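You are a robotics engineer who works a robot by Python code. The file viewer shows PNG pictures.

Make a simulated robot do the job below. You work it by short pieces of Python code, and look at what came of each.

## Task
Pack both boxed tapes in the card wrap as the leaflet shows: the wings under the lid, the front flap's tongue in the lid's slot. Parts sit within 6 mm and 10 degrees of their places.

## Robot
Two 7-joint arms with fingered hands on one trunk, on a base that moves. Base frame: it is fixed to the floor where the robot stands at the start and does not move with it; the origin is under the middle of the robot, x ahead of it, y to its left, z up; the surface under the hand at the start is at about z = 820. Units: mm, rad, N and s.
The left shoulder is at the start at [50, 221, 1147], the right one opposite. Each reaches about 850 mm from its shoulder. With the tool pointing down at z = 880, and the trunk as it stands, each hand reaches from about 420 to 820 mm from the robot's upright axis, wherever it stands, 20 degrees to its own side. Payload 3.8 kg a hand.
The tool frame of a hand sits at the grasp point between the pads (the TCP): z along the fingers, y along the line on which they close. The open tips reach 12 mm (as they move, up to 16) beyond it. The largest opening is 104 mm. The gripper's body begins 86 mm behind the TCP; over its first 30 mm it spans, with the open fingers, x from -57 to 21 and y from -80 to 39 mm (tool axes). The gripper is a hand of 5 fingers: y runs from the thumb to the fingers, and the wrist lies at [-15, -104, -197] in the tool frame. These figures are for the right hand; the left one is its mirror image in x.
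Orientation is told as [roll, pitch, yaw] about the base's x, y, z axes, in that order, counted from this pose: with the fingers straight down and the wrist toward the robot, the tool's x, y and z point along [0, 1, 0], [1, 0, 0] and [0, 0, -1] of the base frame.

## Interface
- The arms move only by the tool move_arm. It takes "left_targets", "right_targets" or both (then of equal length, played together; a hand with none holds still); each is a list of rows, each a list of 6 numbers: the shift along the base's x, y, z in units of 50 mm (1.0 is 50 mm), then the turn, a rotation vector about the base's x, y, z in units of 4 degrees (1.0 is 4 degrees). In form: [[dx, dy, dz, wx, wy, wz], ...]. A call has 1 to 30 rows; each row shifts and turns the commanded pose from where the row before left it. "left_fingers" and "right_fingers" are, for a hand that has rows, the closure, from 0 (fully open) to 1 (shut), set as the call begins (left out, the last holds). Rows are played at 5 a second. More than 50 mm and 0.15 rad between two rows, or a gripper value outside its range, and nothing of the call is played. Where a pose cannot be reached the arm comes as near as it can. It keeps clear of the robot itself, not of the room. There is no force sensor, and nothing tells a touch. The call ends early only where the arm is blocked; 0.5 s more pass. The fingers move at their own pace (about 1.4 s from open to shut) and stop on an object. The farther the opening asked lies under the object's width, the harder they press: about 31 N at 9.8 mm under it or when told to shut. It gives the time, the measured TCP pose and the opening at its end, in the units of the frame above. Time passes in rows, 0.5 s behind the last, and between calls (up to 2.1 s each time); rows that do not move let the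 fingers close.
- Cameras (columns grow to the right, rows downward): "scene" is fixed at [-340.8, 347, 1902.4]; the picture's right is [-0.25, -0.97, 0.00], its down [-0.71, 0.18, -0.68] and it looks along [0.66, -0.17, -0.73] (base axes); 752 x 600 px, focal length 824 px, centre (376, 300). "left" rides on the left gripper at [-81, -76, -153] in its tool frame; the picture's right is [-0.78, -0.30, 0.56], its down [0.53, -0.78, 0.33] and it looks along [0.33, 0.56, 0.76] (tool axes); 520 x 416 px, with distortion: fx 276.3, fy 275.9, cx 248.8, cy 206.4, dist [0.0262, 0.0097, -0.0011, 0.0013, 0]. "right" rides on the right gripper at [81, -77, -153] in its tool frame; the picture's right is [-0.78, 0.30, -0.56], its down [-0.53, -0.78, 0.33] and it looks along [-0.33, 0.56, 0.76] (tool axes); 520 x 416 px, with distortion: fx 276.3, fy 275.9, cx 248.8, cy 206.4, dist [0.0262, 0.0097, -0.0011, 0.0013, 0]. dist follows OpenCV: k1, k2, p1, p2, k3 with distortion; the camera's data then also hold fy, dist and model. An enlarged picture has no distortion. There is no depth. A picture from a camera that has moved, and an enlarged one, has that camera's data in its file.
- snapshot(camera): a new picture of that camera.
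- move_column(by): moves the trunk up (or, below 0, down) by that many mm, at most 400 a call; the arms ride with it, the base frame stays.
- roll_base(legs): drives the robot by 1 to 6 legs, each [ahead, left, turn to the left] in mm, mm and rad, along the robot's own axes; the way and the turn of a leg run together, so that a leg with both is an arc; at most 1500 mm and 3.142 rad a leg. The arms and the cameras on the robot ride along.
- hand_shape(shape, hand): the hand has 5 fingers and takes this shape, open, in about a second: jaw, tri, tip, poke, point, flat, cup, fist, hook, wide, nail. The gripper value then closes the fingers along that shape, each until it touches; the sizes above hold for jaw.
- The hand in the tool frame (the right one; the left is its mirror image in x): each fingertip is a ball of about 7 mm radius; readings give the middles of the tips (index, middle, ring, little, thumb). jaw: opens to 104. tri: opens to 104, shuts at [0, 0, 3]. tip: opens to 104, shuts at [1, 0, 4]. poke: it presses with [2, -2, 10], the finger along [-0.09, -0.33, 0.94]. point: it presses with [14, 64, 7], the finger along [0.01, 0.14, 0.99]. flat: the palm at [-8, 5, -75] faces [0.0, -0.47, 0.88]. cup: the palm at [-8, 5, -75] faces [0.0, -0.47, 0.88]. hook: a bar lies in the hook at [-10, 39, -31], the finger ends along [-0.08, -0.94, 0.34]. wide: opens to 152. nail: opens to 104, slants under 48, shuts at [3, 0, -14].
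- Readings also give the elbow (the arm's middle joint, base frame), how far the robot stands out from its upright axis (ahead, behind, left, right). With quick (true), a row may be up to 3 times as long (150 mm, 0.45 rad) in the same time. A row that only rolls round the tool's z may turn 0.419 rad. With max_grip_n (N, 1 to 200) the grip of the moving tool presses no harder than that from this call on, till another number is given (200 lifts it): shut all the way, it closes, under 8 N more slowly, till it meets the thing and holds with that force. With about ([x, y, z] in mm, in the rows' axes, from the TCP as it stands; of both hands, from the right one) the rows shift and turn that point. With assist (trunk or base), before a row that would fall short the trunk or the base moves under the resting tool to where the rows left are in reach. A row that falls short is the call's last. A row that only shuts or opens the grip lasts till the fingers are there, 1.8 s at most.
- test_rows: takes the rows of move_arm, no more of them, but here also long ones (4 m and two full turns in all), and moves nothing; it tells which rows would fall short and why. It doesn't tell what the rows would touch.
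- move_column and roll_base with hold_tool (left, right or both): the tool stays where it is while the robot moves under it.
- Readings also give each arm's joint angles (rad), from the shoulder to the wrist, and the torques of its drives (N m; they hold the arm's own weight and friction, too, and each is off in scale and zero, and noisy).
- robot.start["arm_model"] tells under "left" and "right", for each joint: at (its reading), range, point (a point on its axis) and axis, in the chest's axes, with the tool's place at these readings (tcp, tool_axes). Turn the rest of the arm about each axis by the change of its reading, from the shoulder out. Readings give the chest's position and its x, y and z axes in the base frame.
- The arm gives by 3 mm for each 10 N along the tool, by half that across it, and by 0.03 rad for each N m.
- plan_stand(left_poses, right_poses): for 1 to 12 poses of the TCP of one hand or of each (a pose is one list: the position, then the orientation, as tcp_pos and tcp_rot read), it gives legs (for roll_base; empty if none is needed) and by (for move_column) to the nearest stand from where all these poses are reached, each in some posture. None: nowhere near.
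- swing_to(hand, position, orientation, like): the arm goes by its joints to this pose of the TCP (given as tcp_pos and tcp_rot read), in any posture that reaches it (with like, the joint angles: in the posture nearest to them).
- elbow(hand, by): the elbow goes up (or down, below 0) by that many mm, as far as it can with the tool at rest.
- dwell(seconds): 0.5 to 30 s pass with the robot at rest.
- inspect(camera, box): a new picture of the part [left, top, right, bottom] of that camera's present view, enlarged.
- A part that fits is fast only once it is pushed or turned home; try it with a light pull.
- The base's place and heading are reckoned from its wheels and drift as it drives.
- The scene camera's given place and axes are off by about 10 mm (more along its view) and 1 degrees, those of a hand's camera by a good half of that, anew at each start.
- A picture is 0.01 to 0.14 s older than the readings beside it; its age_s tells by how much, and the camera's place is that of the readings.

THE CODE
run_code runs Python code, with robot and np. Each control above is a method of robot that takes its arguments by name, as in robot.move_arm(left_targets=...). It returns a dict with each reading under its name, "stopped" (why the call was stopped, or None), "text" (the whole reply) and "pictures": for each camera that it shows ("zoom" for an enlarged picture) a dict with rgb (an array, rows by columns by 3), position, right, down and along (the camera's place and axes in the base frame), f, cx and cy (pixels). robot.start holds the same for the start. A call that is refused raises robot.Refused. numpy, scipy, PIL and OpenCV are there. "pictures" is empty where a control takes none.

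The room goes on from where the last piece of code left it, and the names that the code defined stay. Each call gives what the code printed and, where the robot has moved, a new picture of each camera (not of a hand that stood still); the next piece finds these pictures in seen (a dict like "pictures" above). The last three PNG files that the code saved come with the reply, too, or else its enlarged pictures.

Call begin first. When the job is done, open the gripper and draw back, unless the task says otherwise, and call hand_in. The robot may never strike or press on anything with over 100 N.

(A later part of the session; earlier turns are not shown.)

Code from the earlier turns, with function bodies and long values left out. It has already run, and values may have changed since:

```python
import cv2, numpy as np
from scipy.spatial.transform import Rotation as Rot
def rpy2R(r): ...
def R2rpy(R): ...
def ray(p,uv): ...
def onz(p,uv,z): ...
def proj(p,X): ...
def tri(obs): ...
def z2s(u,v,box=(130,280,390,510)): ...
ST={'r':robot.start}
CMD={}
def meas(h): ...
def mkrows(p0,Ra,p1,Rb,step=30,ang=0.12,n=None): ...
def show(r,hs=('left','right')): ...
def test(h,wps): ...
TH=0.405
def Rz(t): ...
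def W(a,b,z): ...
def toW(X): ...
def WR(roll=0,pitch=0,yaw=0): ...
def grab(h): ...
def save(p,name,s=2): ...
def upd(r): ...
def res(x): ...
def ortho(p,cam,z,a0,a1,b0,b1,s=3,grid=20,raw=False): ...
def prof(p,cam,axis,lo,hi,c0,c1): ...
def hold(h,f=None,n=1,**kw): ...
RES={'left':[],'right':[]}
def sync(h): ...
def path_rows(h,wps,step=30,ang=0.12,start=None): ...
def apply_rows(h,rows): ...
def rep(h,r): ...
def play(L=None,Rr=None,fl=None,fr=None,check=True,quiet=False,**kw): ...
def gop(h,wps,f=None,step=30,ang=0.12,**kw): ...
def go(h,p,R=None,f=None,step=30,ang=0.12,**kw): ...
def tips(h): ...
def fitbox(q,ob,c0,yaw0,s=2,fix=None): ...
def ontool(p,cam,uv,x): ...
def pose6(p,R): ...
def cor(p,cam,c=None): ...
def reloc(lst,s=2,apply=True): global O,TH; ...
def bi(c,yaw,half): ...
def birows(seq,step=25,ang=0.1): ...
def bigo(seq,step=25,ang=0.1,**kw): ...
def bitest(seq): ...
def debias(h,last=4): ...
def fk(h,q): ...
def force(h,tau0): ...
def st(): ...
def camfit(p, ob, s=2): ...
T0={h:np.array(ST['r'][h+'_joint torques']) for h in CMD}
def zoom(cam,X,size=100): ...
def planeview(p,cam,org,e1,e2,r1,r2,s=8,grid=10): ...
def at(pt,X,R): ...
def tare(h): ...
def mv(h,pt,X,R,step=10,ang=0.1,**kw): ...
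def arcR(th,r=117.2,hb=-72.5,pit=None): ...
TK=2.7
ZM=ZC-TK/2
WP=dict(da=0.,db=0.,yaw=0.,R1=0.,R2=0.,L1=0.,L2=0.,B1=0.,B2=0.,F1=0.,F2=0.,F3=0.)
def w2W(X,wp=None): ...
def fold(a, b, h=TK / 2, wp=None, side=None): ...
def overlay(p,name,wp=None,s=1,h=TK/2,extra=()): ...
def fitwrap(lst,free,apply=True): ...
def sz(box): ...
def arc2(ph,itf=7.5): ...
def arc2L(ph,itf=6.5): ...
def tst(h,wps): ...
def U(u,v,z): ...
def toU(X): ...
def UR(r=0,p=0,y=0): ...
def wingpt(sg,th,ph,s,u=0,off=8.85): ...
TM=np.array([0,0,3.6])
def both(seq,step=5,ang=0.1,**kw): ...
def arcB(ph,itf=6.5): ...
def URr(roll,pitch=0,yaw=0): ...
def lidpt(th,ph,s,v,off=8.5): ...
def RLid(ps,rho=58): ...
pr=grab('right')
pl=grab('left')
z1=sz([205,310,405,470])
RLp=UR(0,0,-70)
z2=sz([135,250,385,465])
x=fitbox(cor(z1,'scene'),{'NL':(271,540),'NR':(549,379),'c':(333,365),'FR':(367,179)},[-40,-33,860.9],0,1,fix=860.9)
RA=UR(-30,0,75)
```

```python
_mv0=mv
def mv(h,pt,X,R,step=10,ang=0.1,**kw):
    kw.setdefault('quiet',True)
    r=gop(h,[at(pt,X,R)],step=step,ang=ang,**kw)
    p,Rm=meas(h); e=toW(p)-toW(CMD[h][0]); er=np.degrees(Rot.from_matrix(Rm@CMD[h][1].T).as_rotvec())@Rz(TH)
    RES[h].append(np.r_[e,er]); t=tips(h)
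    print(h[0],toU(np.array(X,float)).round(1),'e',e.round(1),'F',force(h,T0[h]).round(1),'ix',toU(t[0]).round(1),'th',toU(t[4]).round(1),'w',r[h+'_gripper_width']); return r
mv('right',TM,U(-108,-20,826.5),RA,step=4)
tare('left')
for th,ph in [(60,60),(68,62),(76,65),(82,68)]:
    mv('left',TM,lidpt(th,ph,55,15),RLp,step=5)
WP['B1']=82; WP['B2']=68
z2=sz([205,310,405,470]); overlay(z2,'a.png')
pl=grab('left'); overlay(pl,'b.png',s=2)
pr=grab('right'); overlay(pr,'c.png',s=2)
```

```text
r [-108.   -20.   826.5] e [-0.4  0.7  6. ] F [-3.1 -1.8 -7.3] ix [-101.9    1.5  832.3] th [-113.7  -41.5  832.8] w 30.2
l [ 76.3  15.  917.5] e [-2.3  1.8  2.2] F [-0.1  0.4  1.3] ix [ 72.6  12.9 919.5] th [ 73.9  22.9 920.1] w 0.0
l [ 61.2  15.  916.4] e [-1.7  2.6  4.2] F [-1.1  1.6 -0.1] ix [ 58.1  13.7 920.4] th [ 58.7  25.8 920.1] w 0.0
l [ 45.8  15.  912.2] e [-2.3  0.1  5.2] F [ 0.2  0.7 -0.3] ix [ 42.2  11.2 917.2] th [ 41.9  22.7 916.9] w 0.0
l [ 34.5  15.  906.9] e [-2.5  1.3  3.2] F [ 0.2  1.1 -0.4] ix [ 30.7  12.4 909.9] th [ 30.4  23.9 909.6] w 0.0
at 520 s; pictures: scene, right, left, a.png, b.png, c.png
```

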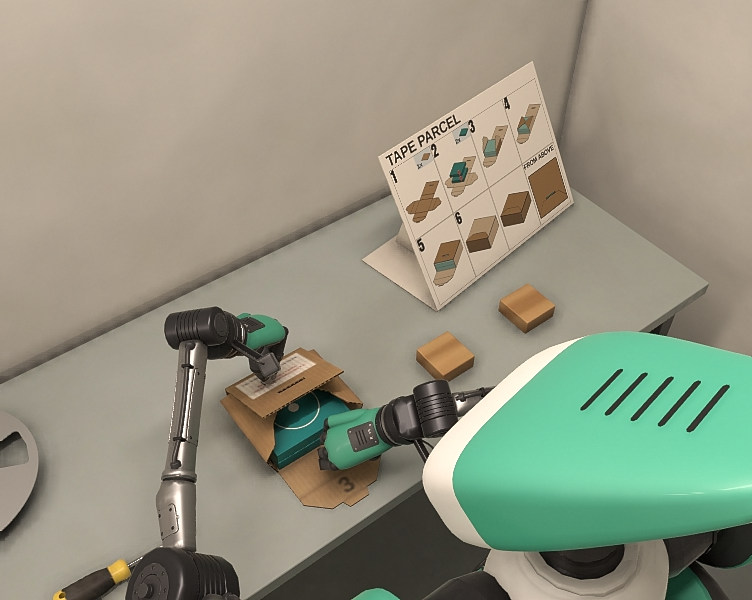

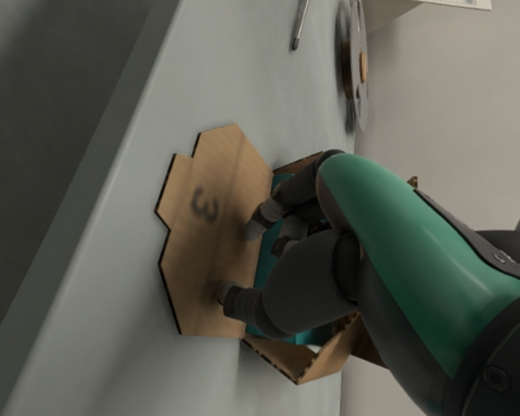

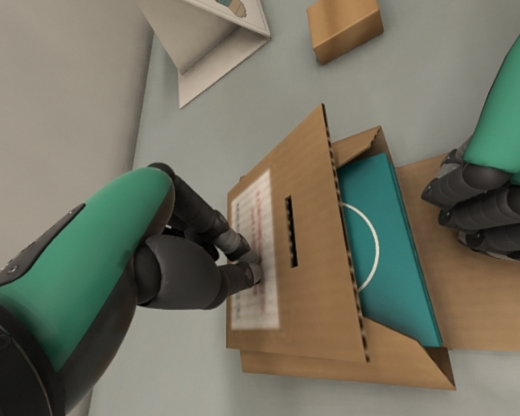

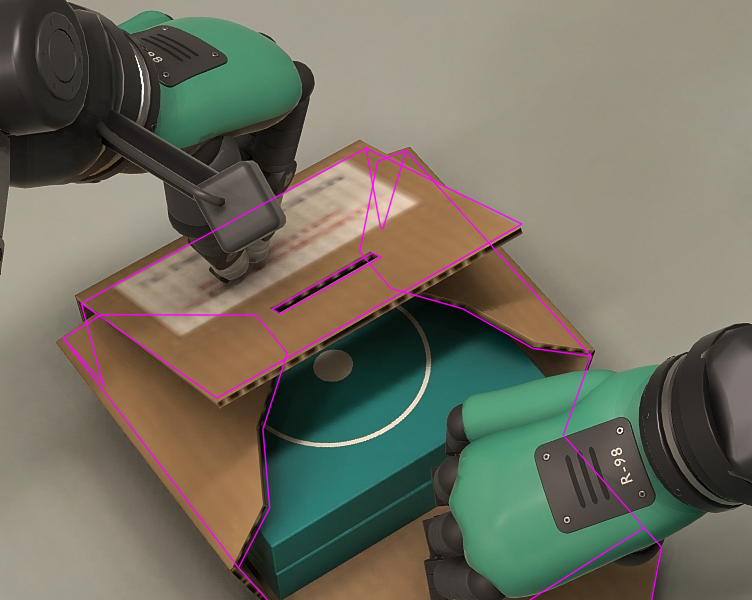

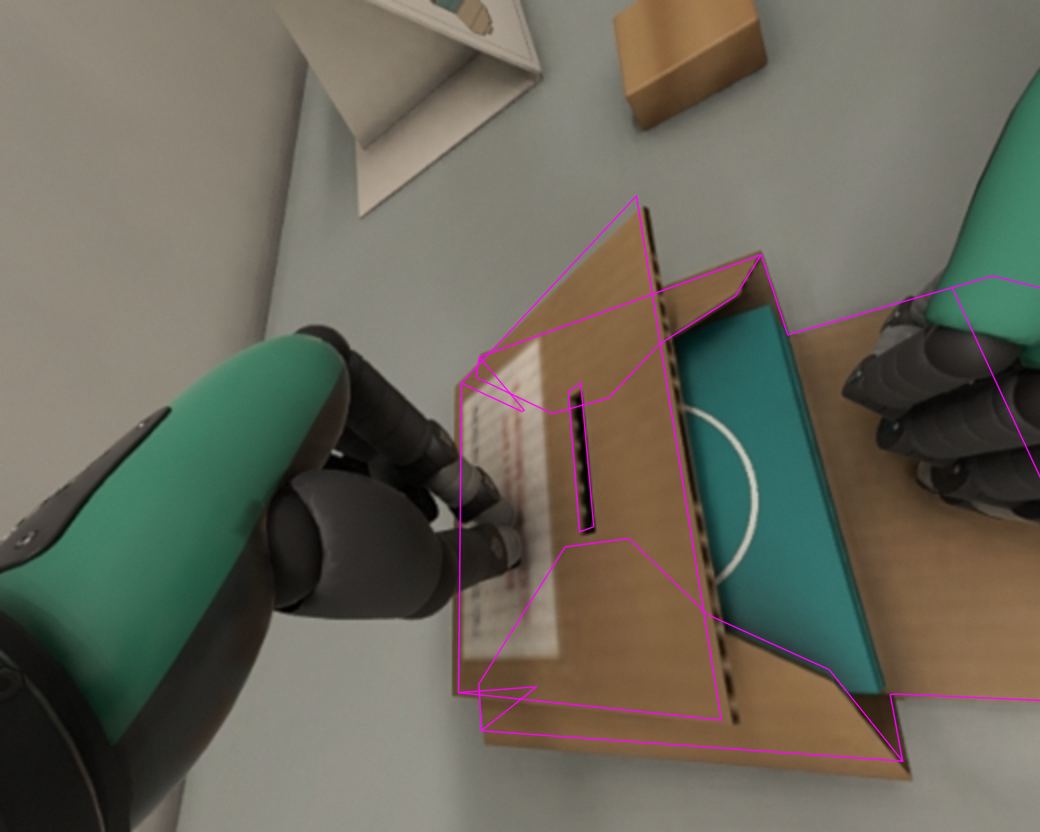

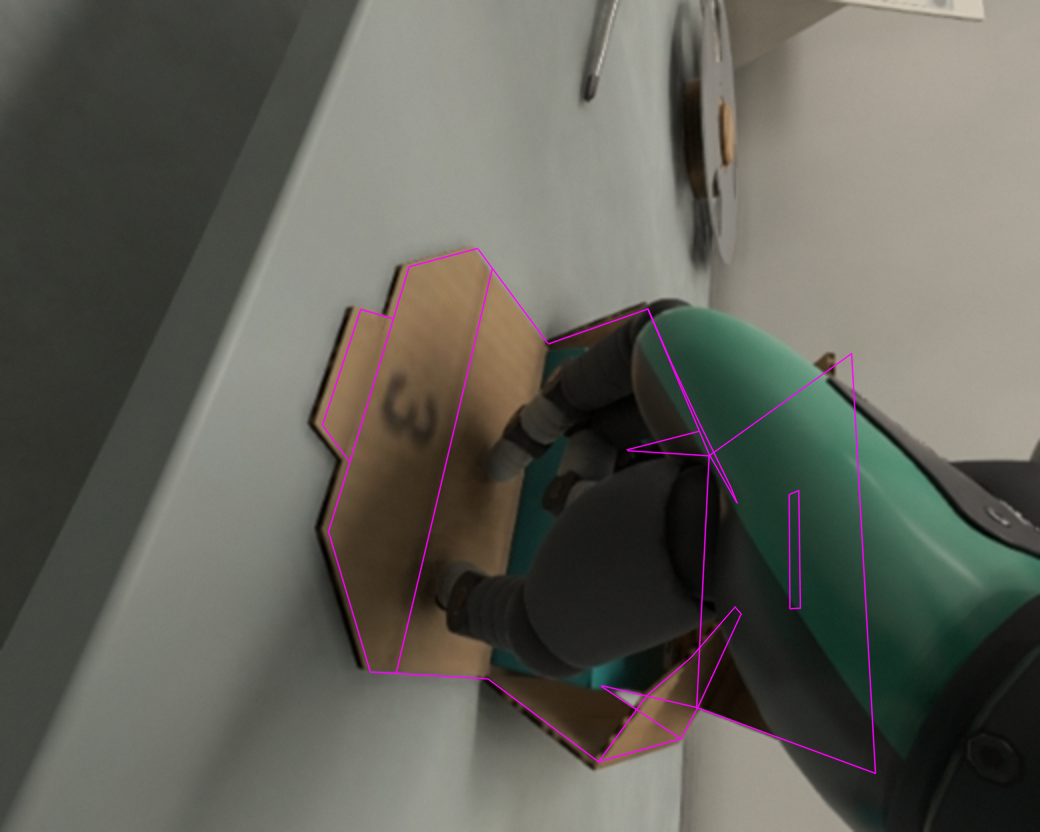

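```python
debias('left',5)
for th,ph in [(86,74),(89,80),(90,85),(90,89)]:
    mv('left',TM,lidpt(th,ph,55,12),RLp,step=3)
WP.update(B1=88,B2=91,R1=80,R2=99,L1=80,L2=99)
z2=sz([205,320,405,480]); save(z2,'a.png',1)
pl=grab('left'); save(pl,'b.png')
pr=grab('right'); save(pr,'c.png')
```

```text
l [ 25.6  12.  899.2] e [ 0.4  1.6 -0. ] F [-0.9  0.3 -3.4] ix [ 24.6   9.8 899. ] th [ 24.7  22.  899.6] w 0.0
l [ 19.3  12.  891.4] e [ 1.1 -0.4  0.2] F [-1.7  1.2 -2.9] ix [ 19.1   7.7 891.4] th [ 19.2  20.  892. ] w 0.0
l [ 16.7  12.  885.8] e [-0.8 -1.4 -1.2] F [-1.   2.4 -3. ] ix [ 14.6   6.7 884.4] th [ 16.2  17.8 884.6] w 0.0
l [ 15.9  12.  882. ] e [ 0.5 -0.8  0.2] F [ 0.6  1.1 -6. ] ix [ 15.1   7.3 882. ] th [ 16.4  18.1 882. ] w 0.0
at 529 s; pictures: scene, left, a.png, b.png, c.png
```

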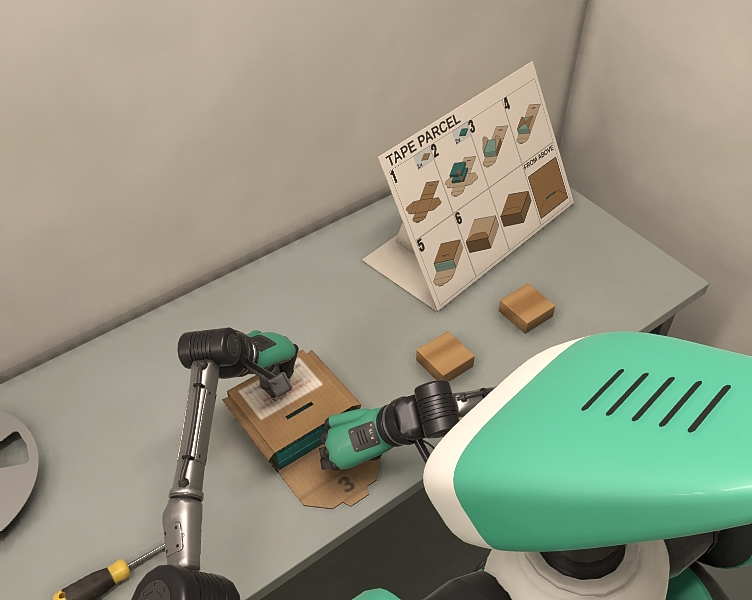

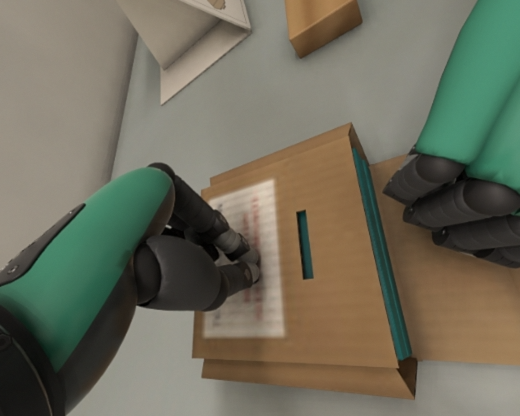

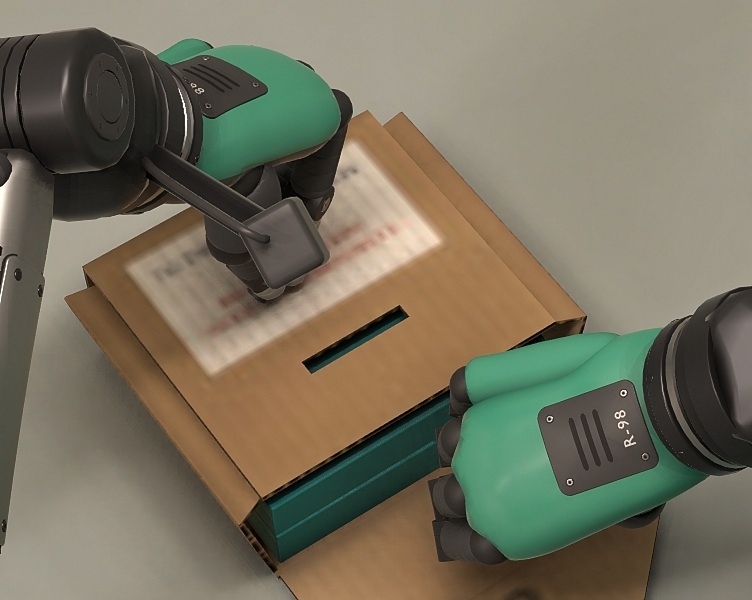

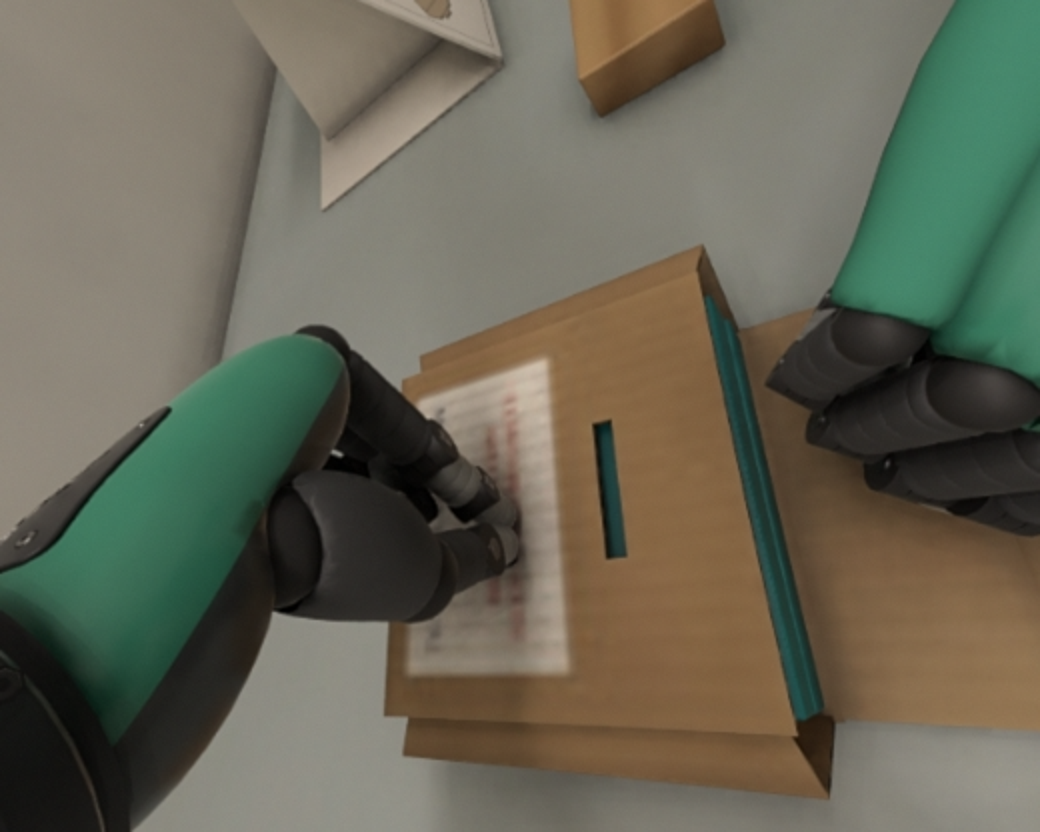

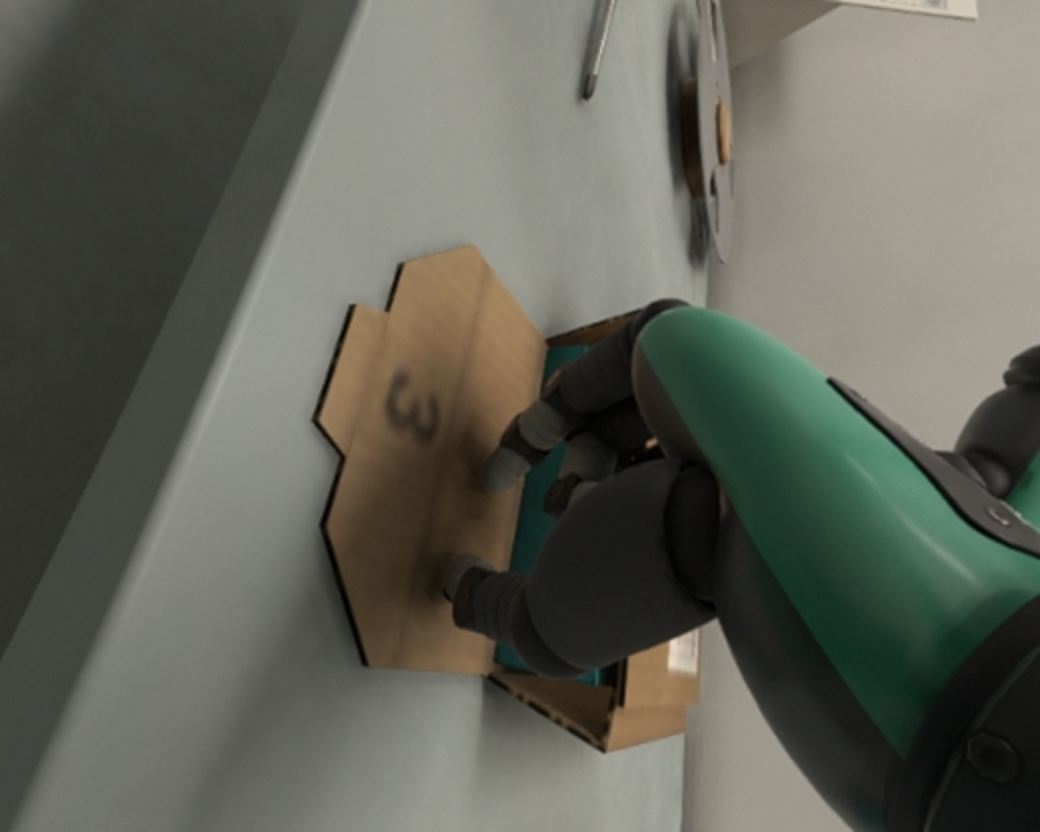

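```python
fitwrap([(z2,1,{'bNL':(279,574),'wL_f-':(238,526),'wR_cF-':(402,112),'wR_f-':(586,315),'lidR-':(557,322),'lidL-':(261,498),'wL_cF-':(64,298),'l_cL-':(82,267),'l_cR-':(369,110)}),
 (pl,2,{'wL_cF-':(403,755),'wL_f-':(829,797),'wR_f-':(702,245),'wR_cF-':(421,356),'l_cL-':(385,715),'l_cR-':(403,380),'lidL-':(796,737),'lidR-':(697,268),'bNR':(740,329),'bNL':(836,720)}),
 (pr,2,{'bNR':(488,676),'wR_cF-':(686,734),'wR_f-':(605,751),'bNL':(547,343),'f_d':(471,245),'f_c':(403,264),'lidR-':(622,707),'l_cR-':(698,702)})],
 ['da','db','yaw','R1','L1','B1','B2'])
overlay(z2,'a.png',h=-TK/2); overlay(pl,'b.png',s=2,h=-TK/2)
```

```text
{'da': -42.7, 'db': -29.3, 'yaw': 0.0, 'R1': 74.7, 'L1': 75.0, 'B1': 87.4, 'B2': 92.8} res mm [-1.6  0.1 -0.6  2.2 -0.6  0.9  0.3  1.8 -0.9  0.7  0.2  0.9 -1.6  1.8 -0.5  1.3 -1.7  1.6 -0.3 -1.4 -1.1 -1.3 -0.3 -1.2 -0.5 -1.2 -0.6 -2.  -0.  -0.9 -0.3
 -2.7 -0.2 -0.4 -1.7 -1.4 -2.2 -2.5 -0.7 -0.5 -3.5 -2.5 -2.4 -0.1 -1.4 -2.3  0.3 -0.9  0.2 -1.2  1.1 -1.1 -2.1 -0.7]
at 529 s; pictures: a.png, b.png
```

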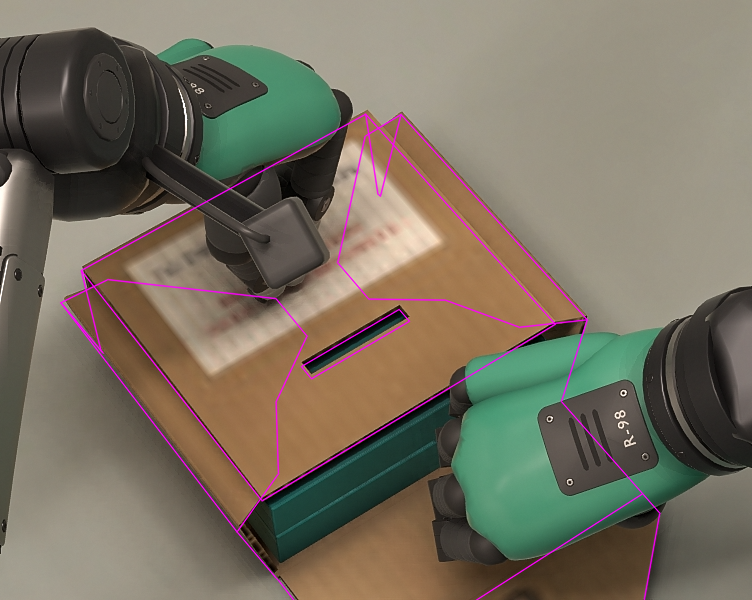

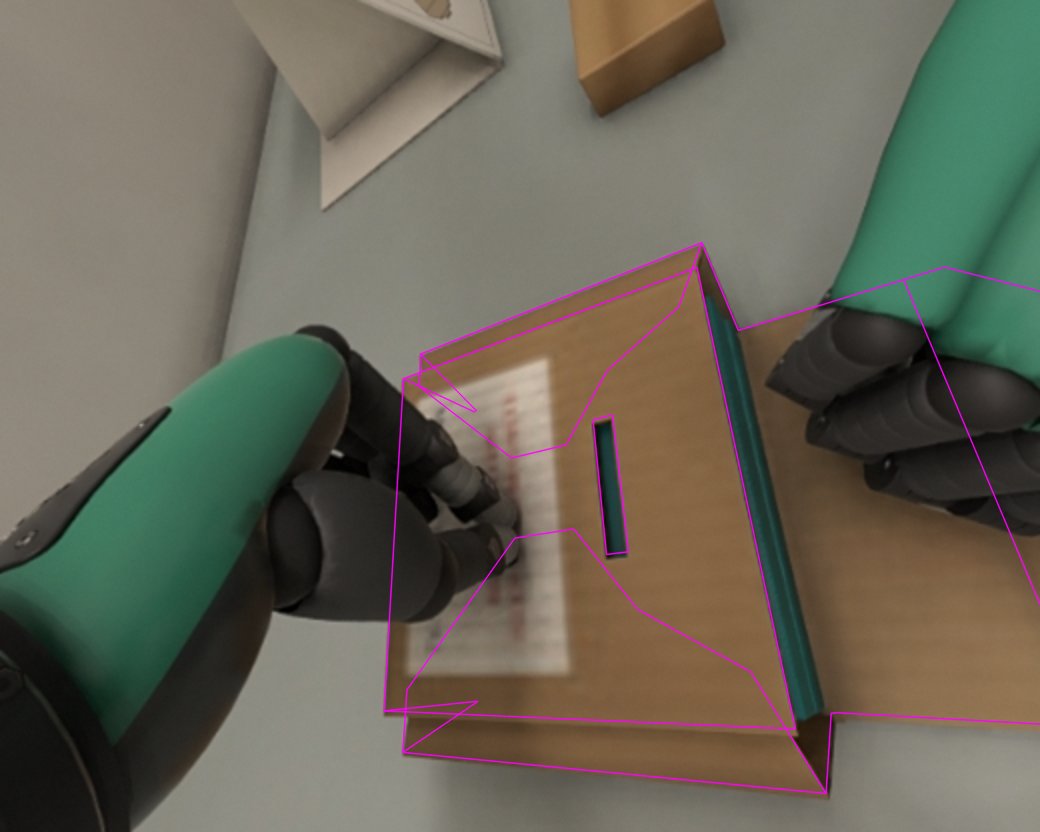

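```python
mv('left',TM,U(15,12,877.5),RLp,step=2)
mv('right',TM,U(-112,-22,850),RA,step=8)
mv('right',TM,U(-110,-70,915),UR(-10,0,45),step=20)
RW=UR(30,0,0)
mv('right',TM,U(-10,-125,915),RW,step=20)
mv('right',TM,U(0,-108,860),RW,step=12); tare('right'); debias('right',3)
def wallpt(sg,th,s=40,u=0,off=9.5):
    t=np.radians(th); return U(u,sg*(71.4+s*np.cos(t)+off*np.sin(t)),ZM+s*np.sin(t)-off*np.cos(t))
for th in (74,82,90):
    mv('right',TM,wallpt(-1,th),RW,step=3)
z2=sz([205,320,405,480]); save(z2,'a.png',1)
pl=grab('left'); save(pl,'b.png')
pr=grab('right'); save(pr,'c.png')
```

```text
l [ 15.   12.  877.5] e [-1.4 -0.1  4.9] F [  0.3  -0.3 -10.8] ix [ 11.2   7.3 882.3] th [ 14.7  16.4 883.2] w 0.0
r [-112.  -22.  850.] e [ 0.3 -0.2  1. ] F [ 0.7  0.2 -0.3] ix [-106.5    0.8  850. ] th [-118.3  -45.1  851.9] w 30.4
r [-110.  -70.  915.] e [ 0.1 -0.4  1. ] F [ 0.8 -2.6  1.7] ix [-94.3 -52.7 915.4] th [-126.7  -87.3  916.9] w 30.4
r [ -10. -125.  915.] e [-0.6  0.6  0.9] F [-3.4 -4.9  4.1] ix [  13.  -123.   916.5] th [ -34.4 -125.   916.6] w 30.4
r [  -0. -108.  860.] e [-0.4  1.5  1. ] F [-5.7 -4.8  4.7] ix [  23.2 -105.1  861.6] th [ -24.2 -107.1  861.6] w 30.4
r [ -0.  -91.6 857. ] e [-0.1  0.2 -0.1] F [0.4 0.8 0.3] ix [ 23.5 -90.  857.5] th [-23.9 -92.  857.5] w 30.4
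r [ -0.  -86.4 859.4] e [ 0.7 -1.9 -1. ] F [0.1 2.4 1.8] ix [ 24.1 -88.8 858.3] th [-23.1 -88.8 859.1] w 29.9
r [ -0.  -80.9 861.2] e [-0.9 -1.2 -1.1] F [2.9 5.7 0.5] ix [ 20.7 -82.  860.1] th [-25.  -83.3 860.1] w 34.0
at 543 s; pictures: scene, right, a.png, b.png, c.png
```

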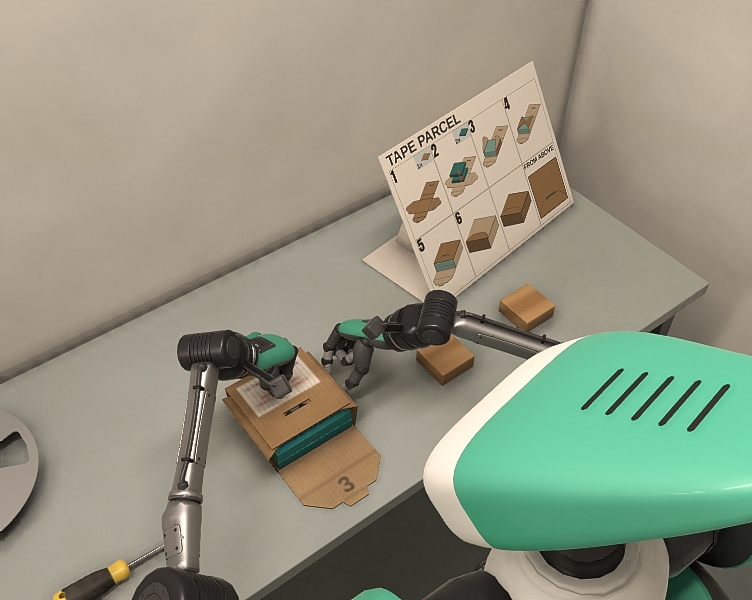

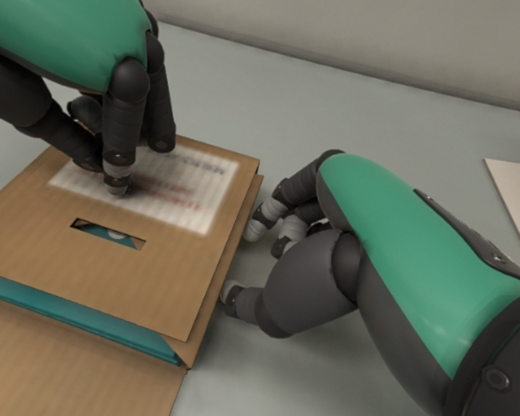

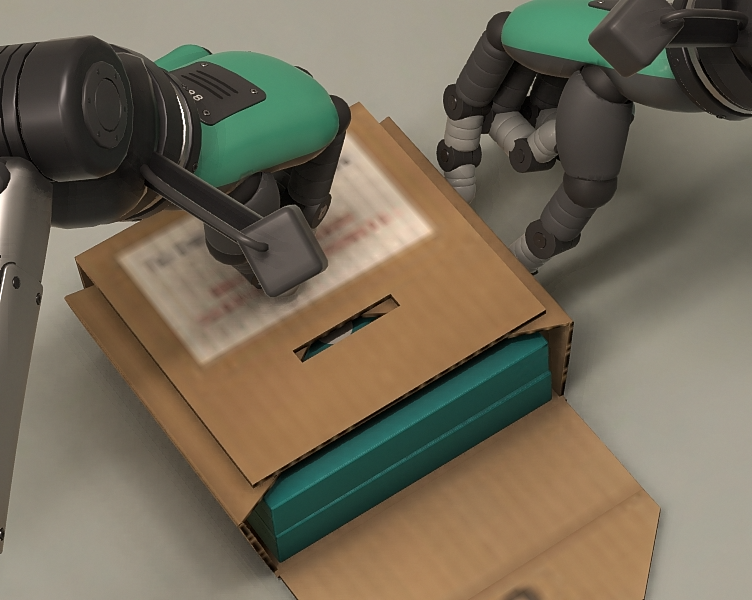

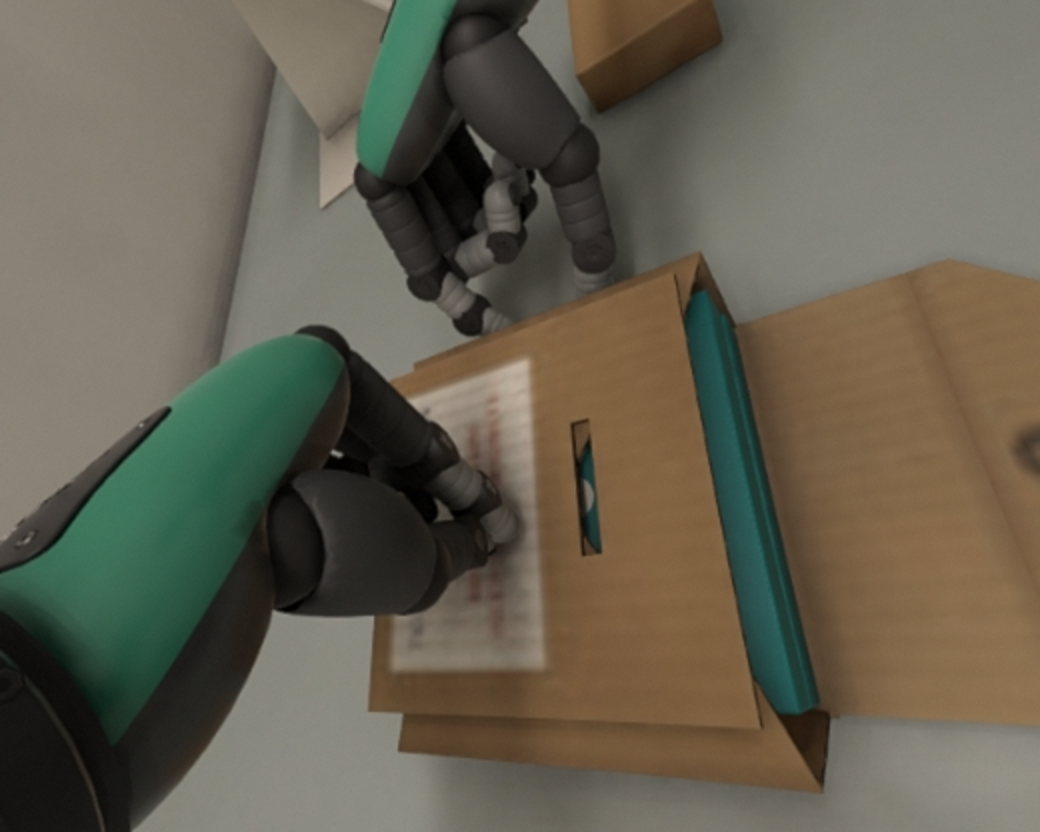

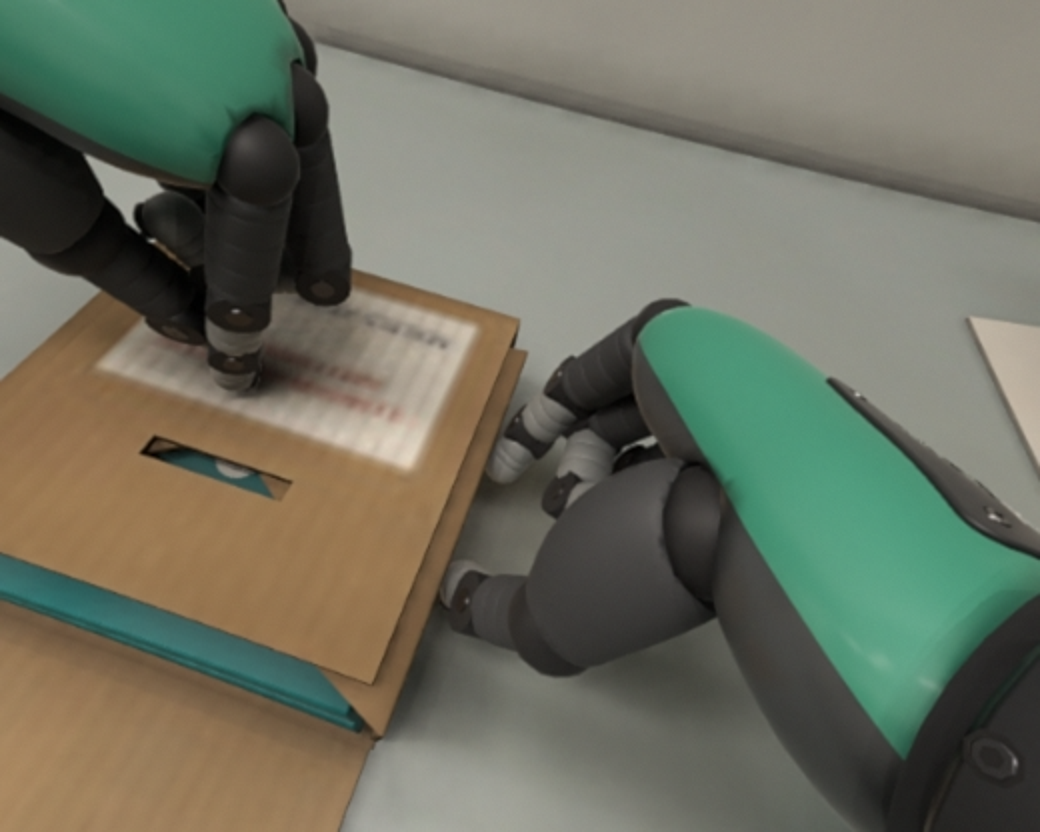

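```python
for th in (95,100):
    mv('right',TM,wallpt(-1,th),RW,step=2)
z2=sz([255,350,385,480]); save(z2,'a.png',1)
pr=grab('right'); save(pr,'c.png')
```

```text
r [ -0.  -77.4 861.8] e [-0.  -1.9 -2.7] F [1.  6.2 2.1] ix [ 22.8 -78.7 860. ] th [-22.8 -80.1 858.4] w 29.1
r [  0.  -73.8 862.2] e [-0.8 -3.7 -2. ] F [1.7 8.9 2.4] ix [ 22.  -78.2 861.2] th [-24.4 -78.3 860.6] w 33.7
at 546 s; pictures: scene, right, a.png, c.png
```

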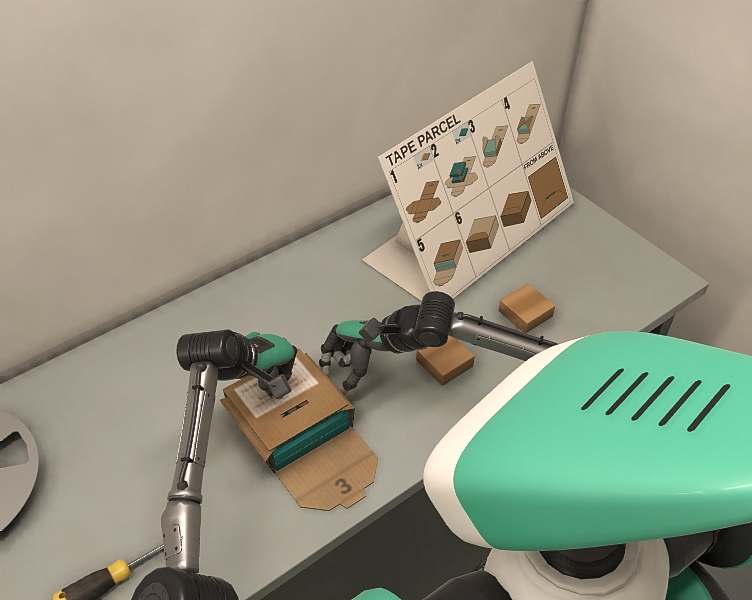

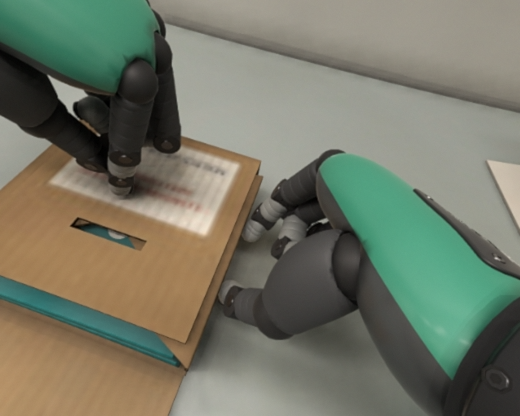

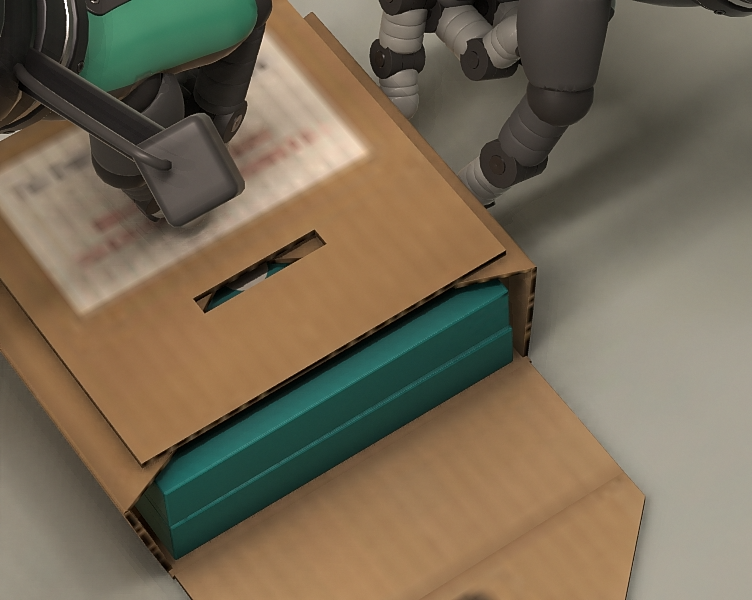

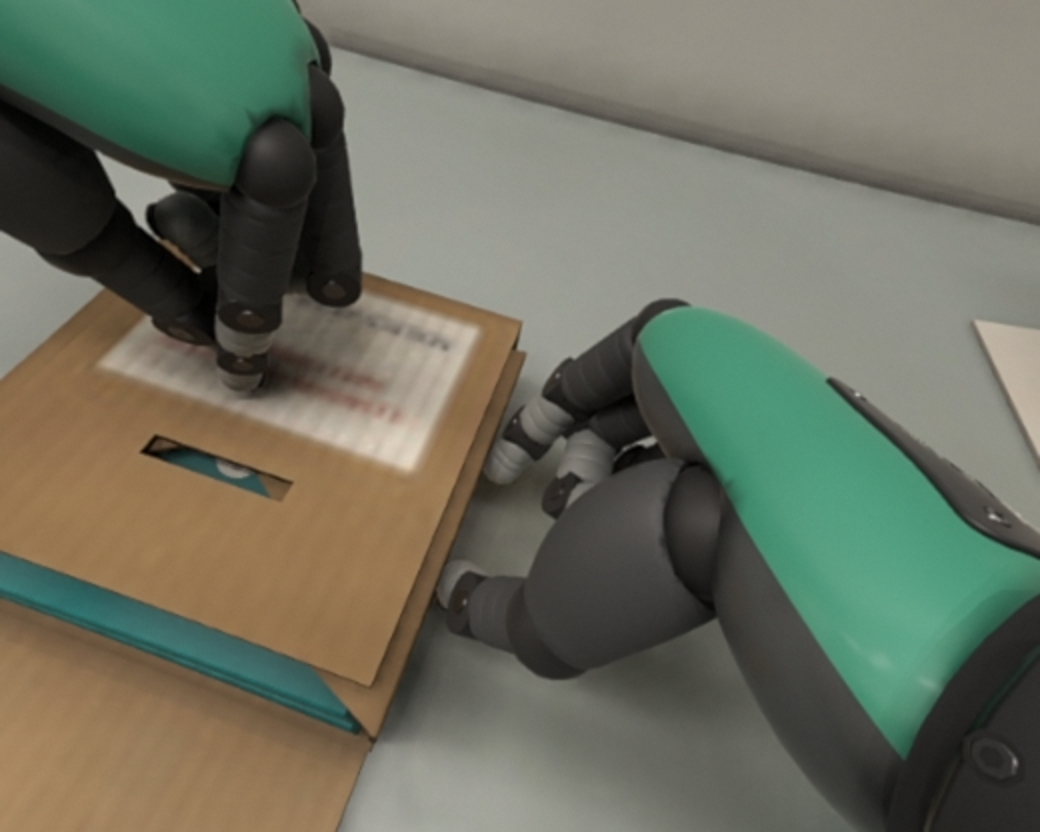

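```python
mv('right',TM,U(0,-100,862),RW,step=4)
pr1=grab('right'); save(pr1,'b.png')
mv('left',TM,U(15,12,882.5),RLp,step=2)
z2=sz([255,350,385,480]); save(z2,'a.png',1)
pr=grab('right'); save(pr,'c.png')
```

```text
r [  -0. -100.  862.] e [-0.9 -1.   0.6] F [ 0.7  0.2 -0. ] ix [  20.6 -100.3  862.3] th [ -23.1 -101.8  863.3] w 34.0
l [ 15.   12.  882.5] e [-1.8  0.9 -0.1] F [-1.3  1.1 -2.9] ix [ 10.2  13.1 883.4] th [ 20.7  17.3 883.6] w 0.0
at 552 s; pictures: scene, right, b.png, a.png, c.png
```

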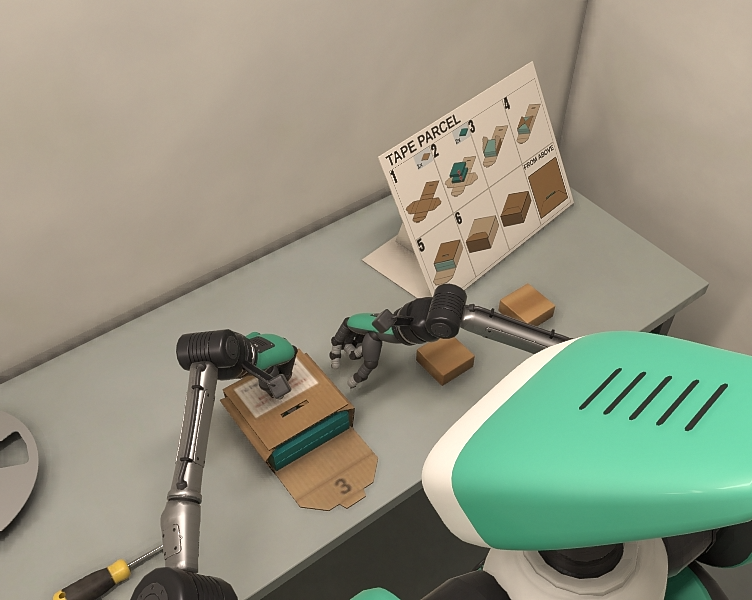

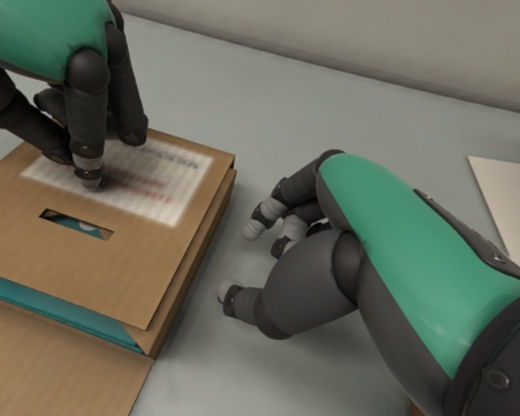

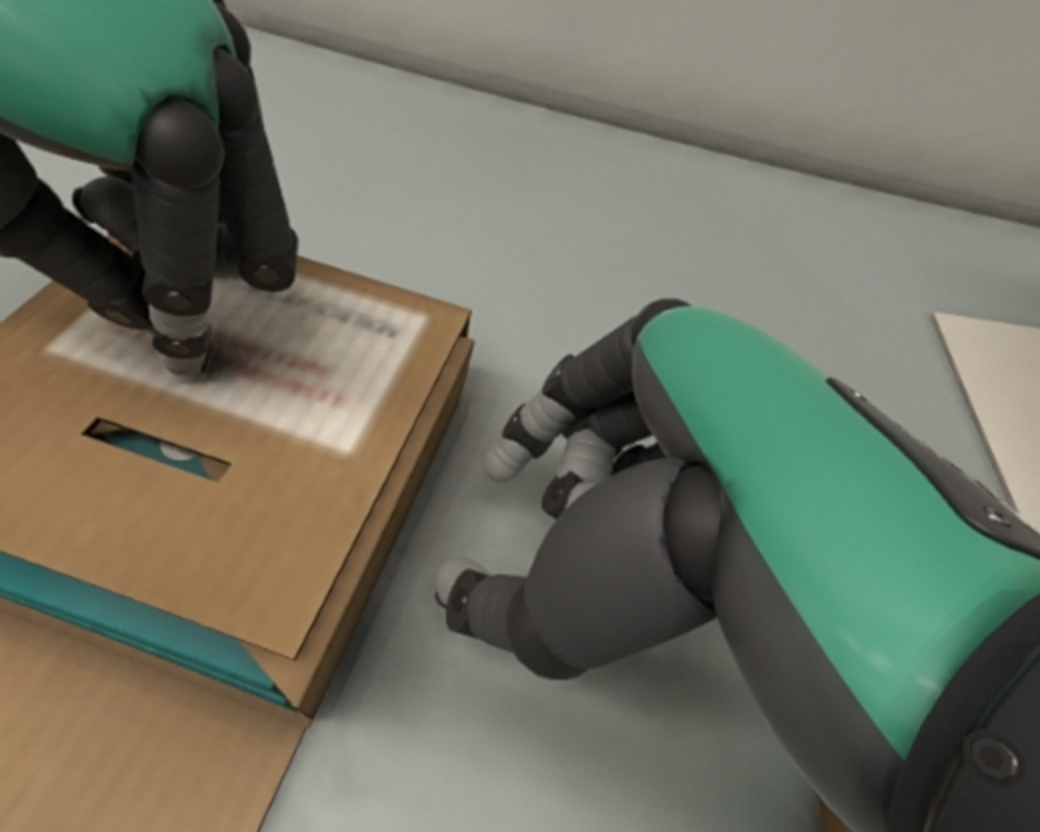

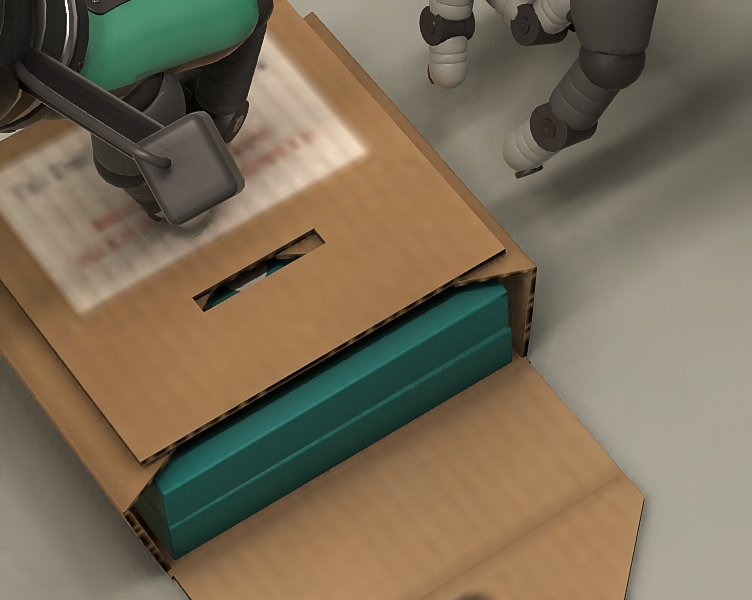

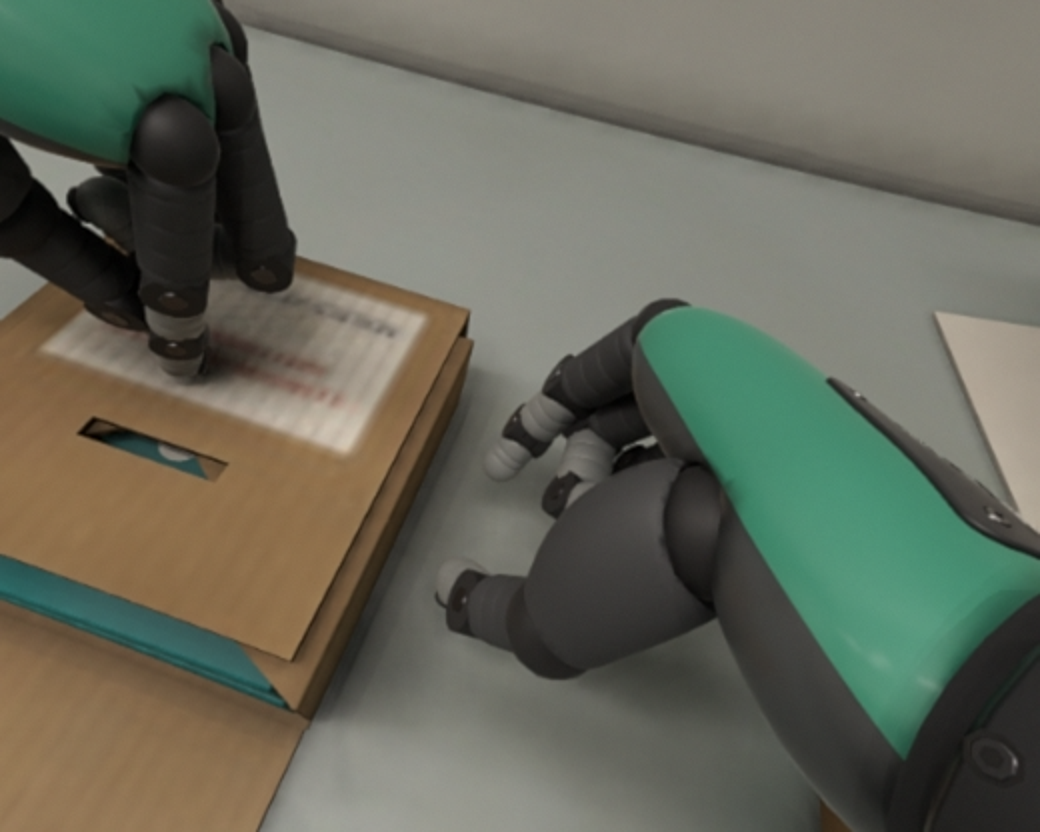

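```python
pl=grab('left')
fitwrap([(z2,1,{'bNL':(173,577),'wL_f-':(123,514),'wR_cF-':(311,11),'wR_f-':(537,267),'lidR-':(504,249),'lidL-':(141,462),'bNR':(529,361),'f_a':(644,496)}),
 (pr,2,{'bNR':(304,728),'wR_cF-':(473,340),'wR_f-':(297,710),'lidR-':(292,659),'l_cR-':(469,310)})],
 ['da','db','yaw','R1','L1','B1','B2'])
overlay(z2,'a.png',h=-TK/2); overlay(pl,'b.png',s=2,h=-TK/2); overlay(pr,'c.png',s=2,h=-TK/2)
```

```text
{'da': -42.9, 'db': -25.8, 'yaw': -0.6, 'R1': 84.7, 'L1': 76.7, 'B1': 78.1, 'B2': 101.2} res mm [-0.8 -1.1  1.   1.3  0.9  1.3  0.5  1.5  0.1  0.3 -0.3  0.3 -0.5 -0.9  0.5  0.4  2.1 -1.9  0.2  0.3 -0.5  0.7 -1.  -0.5  0.3 -0.5]
at 554 s; pictures: a.png, b.png, c.png
```

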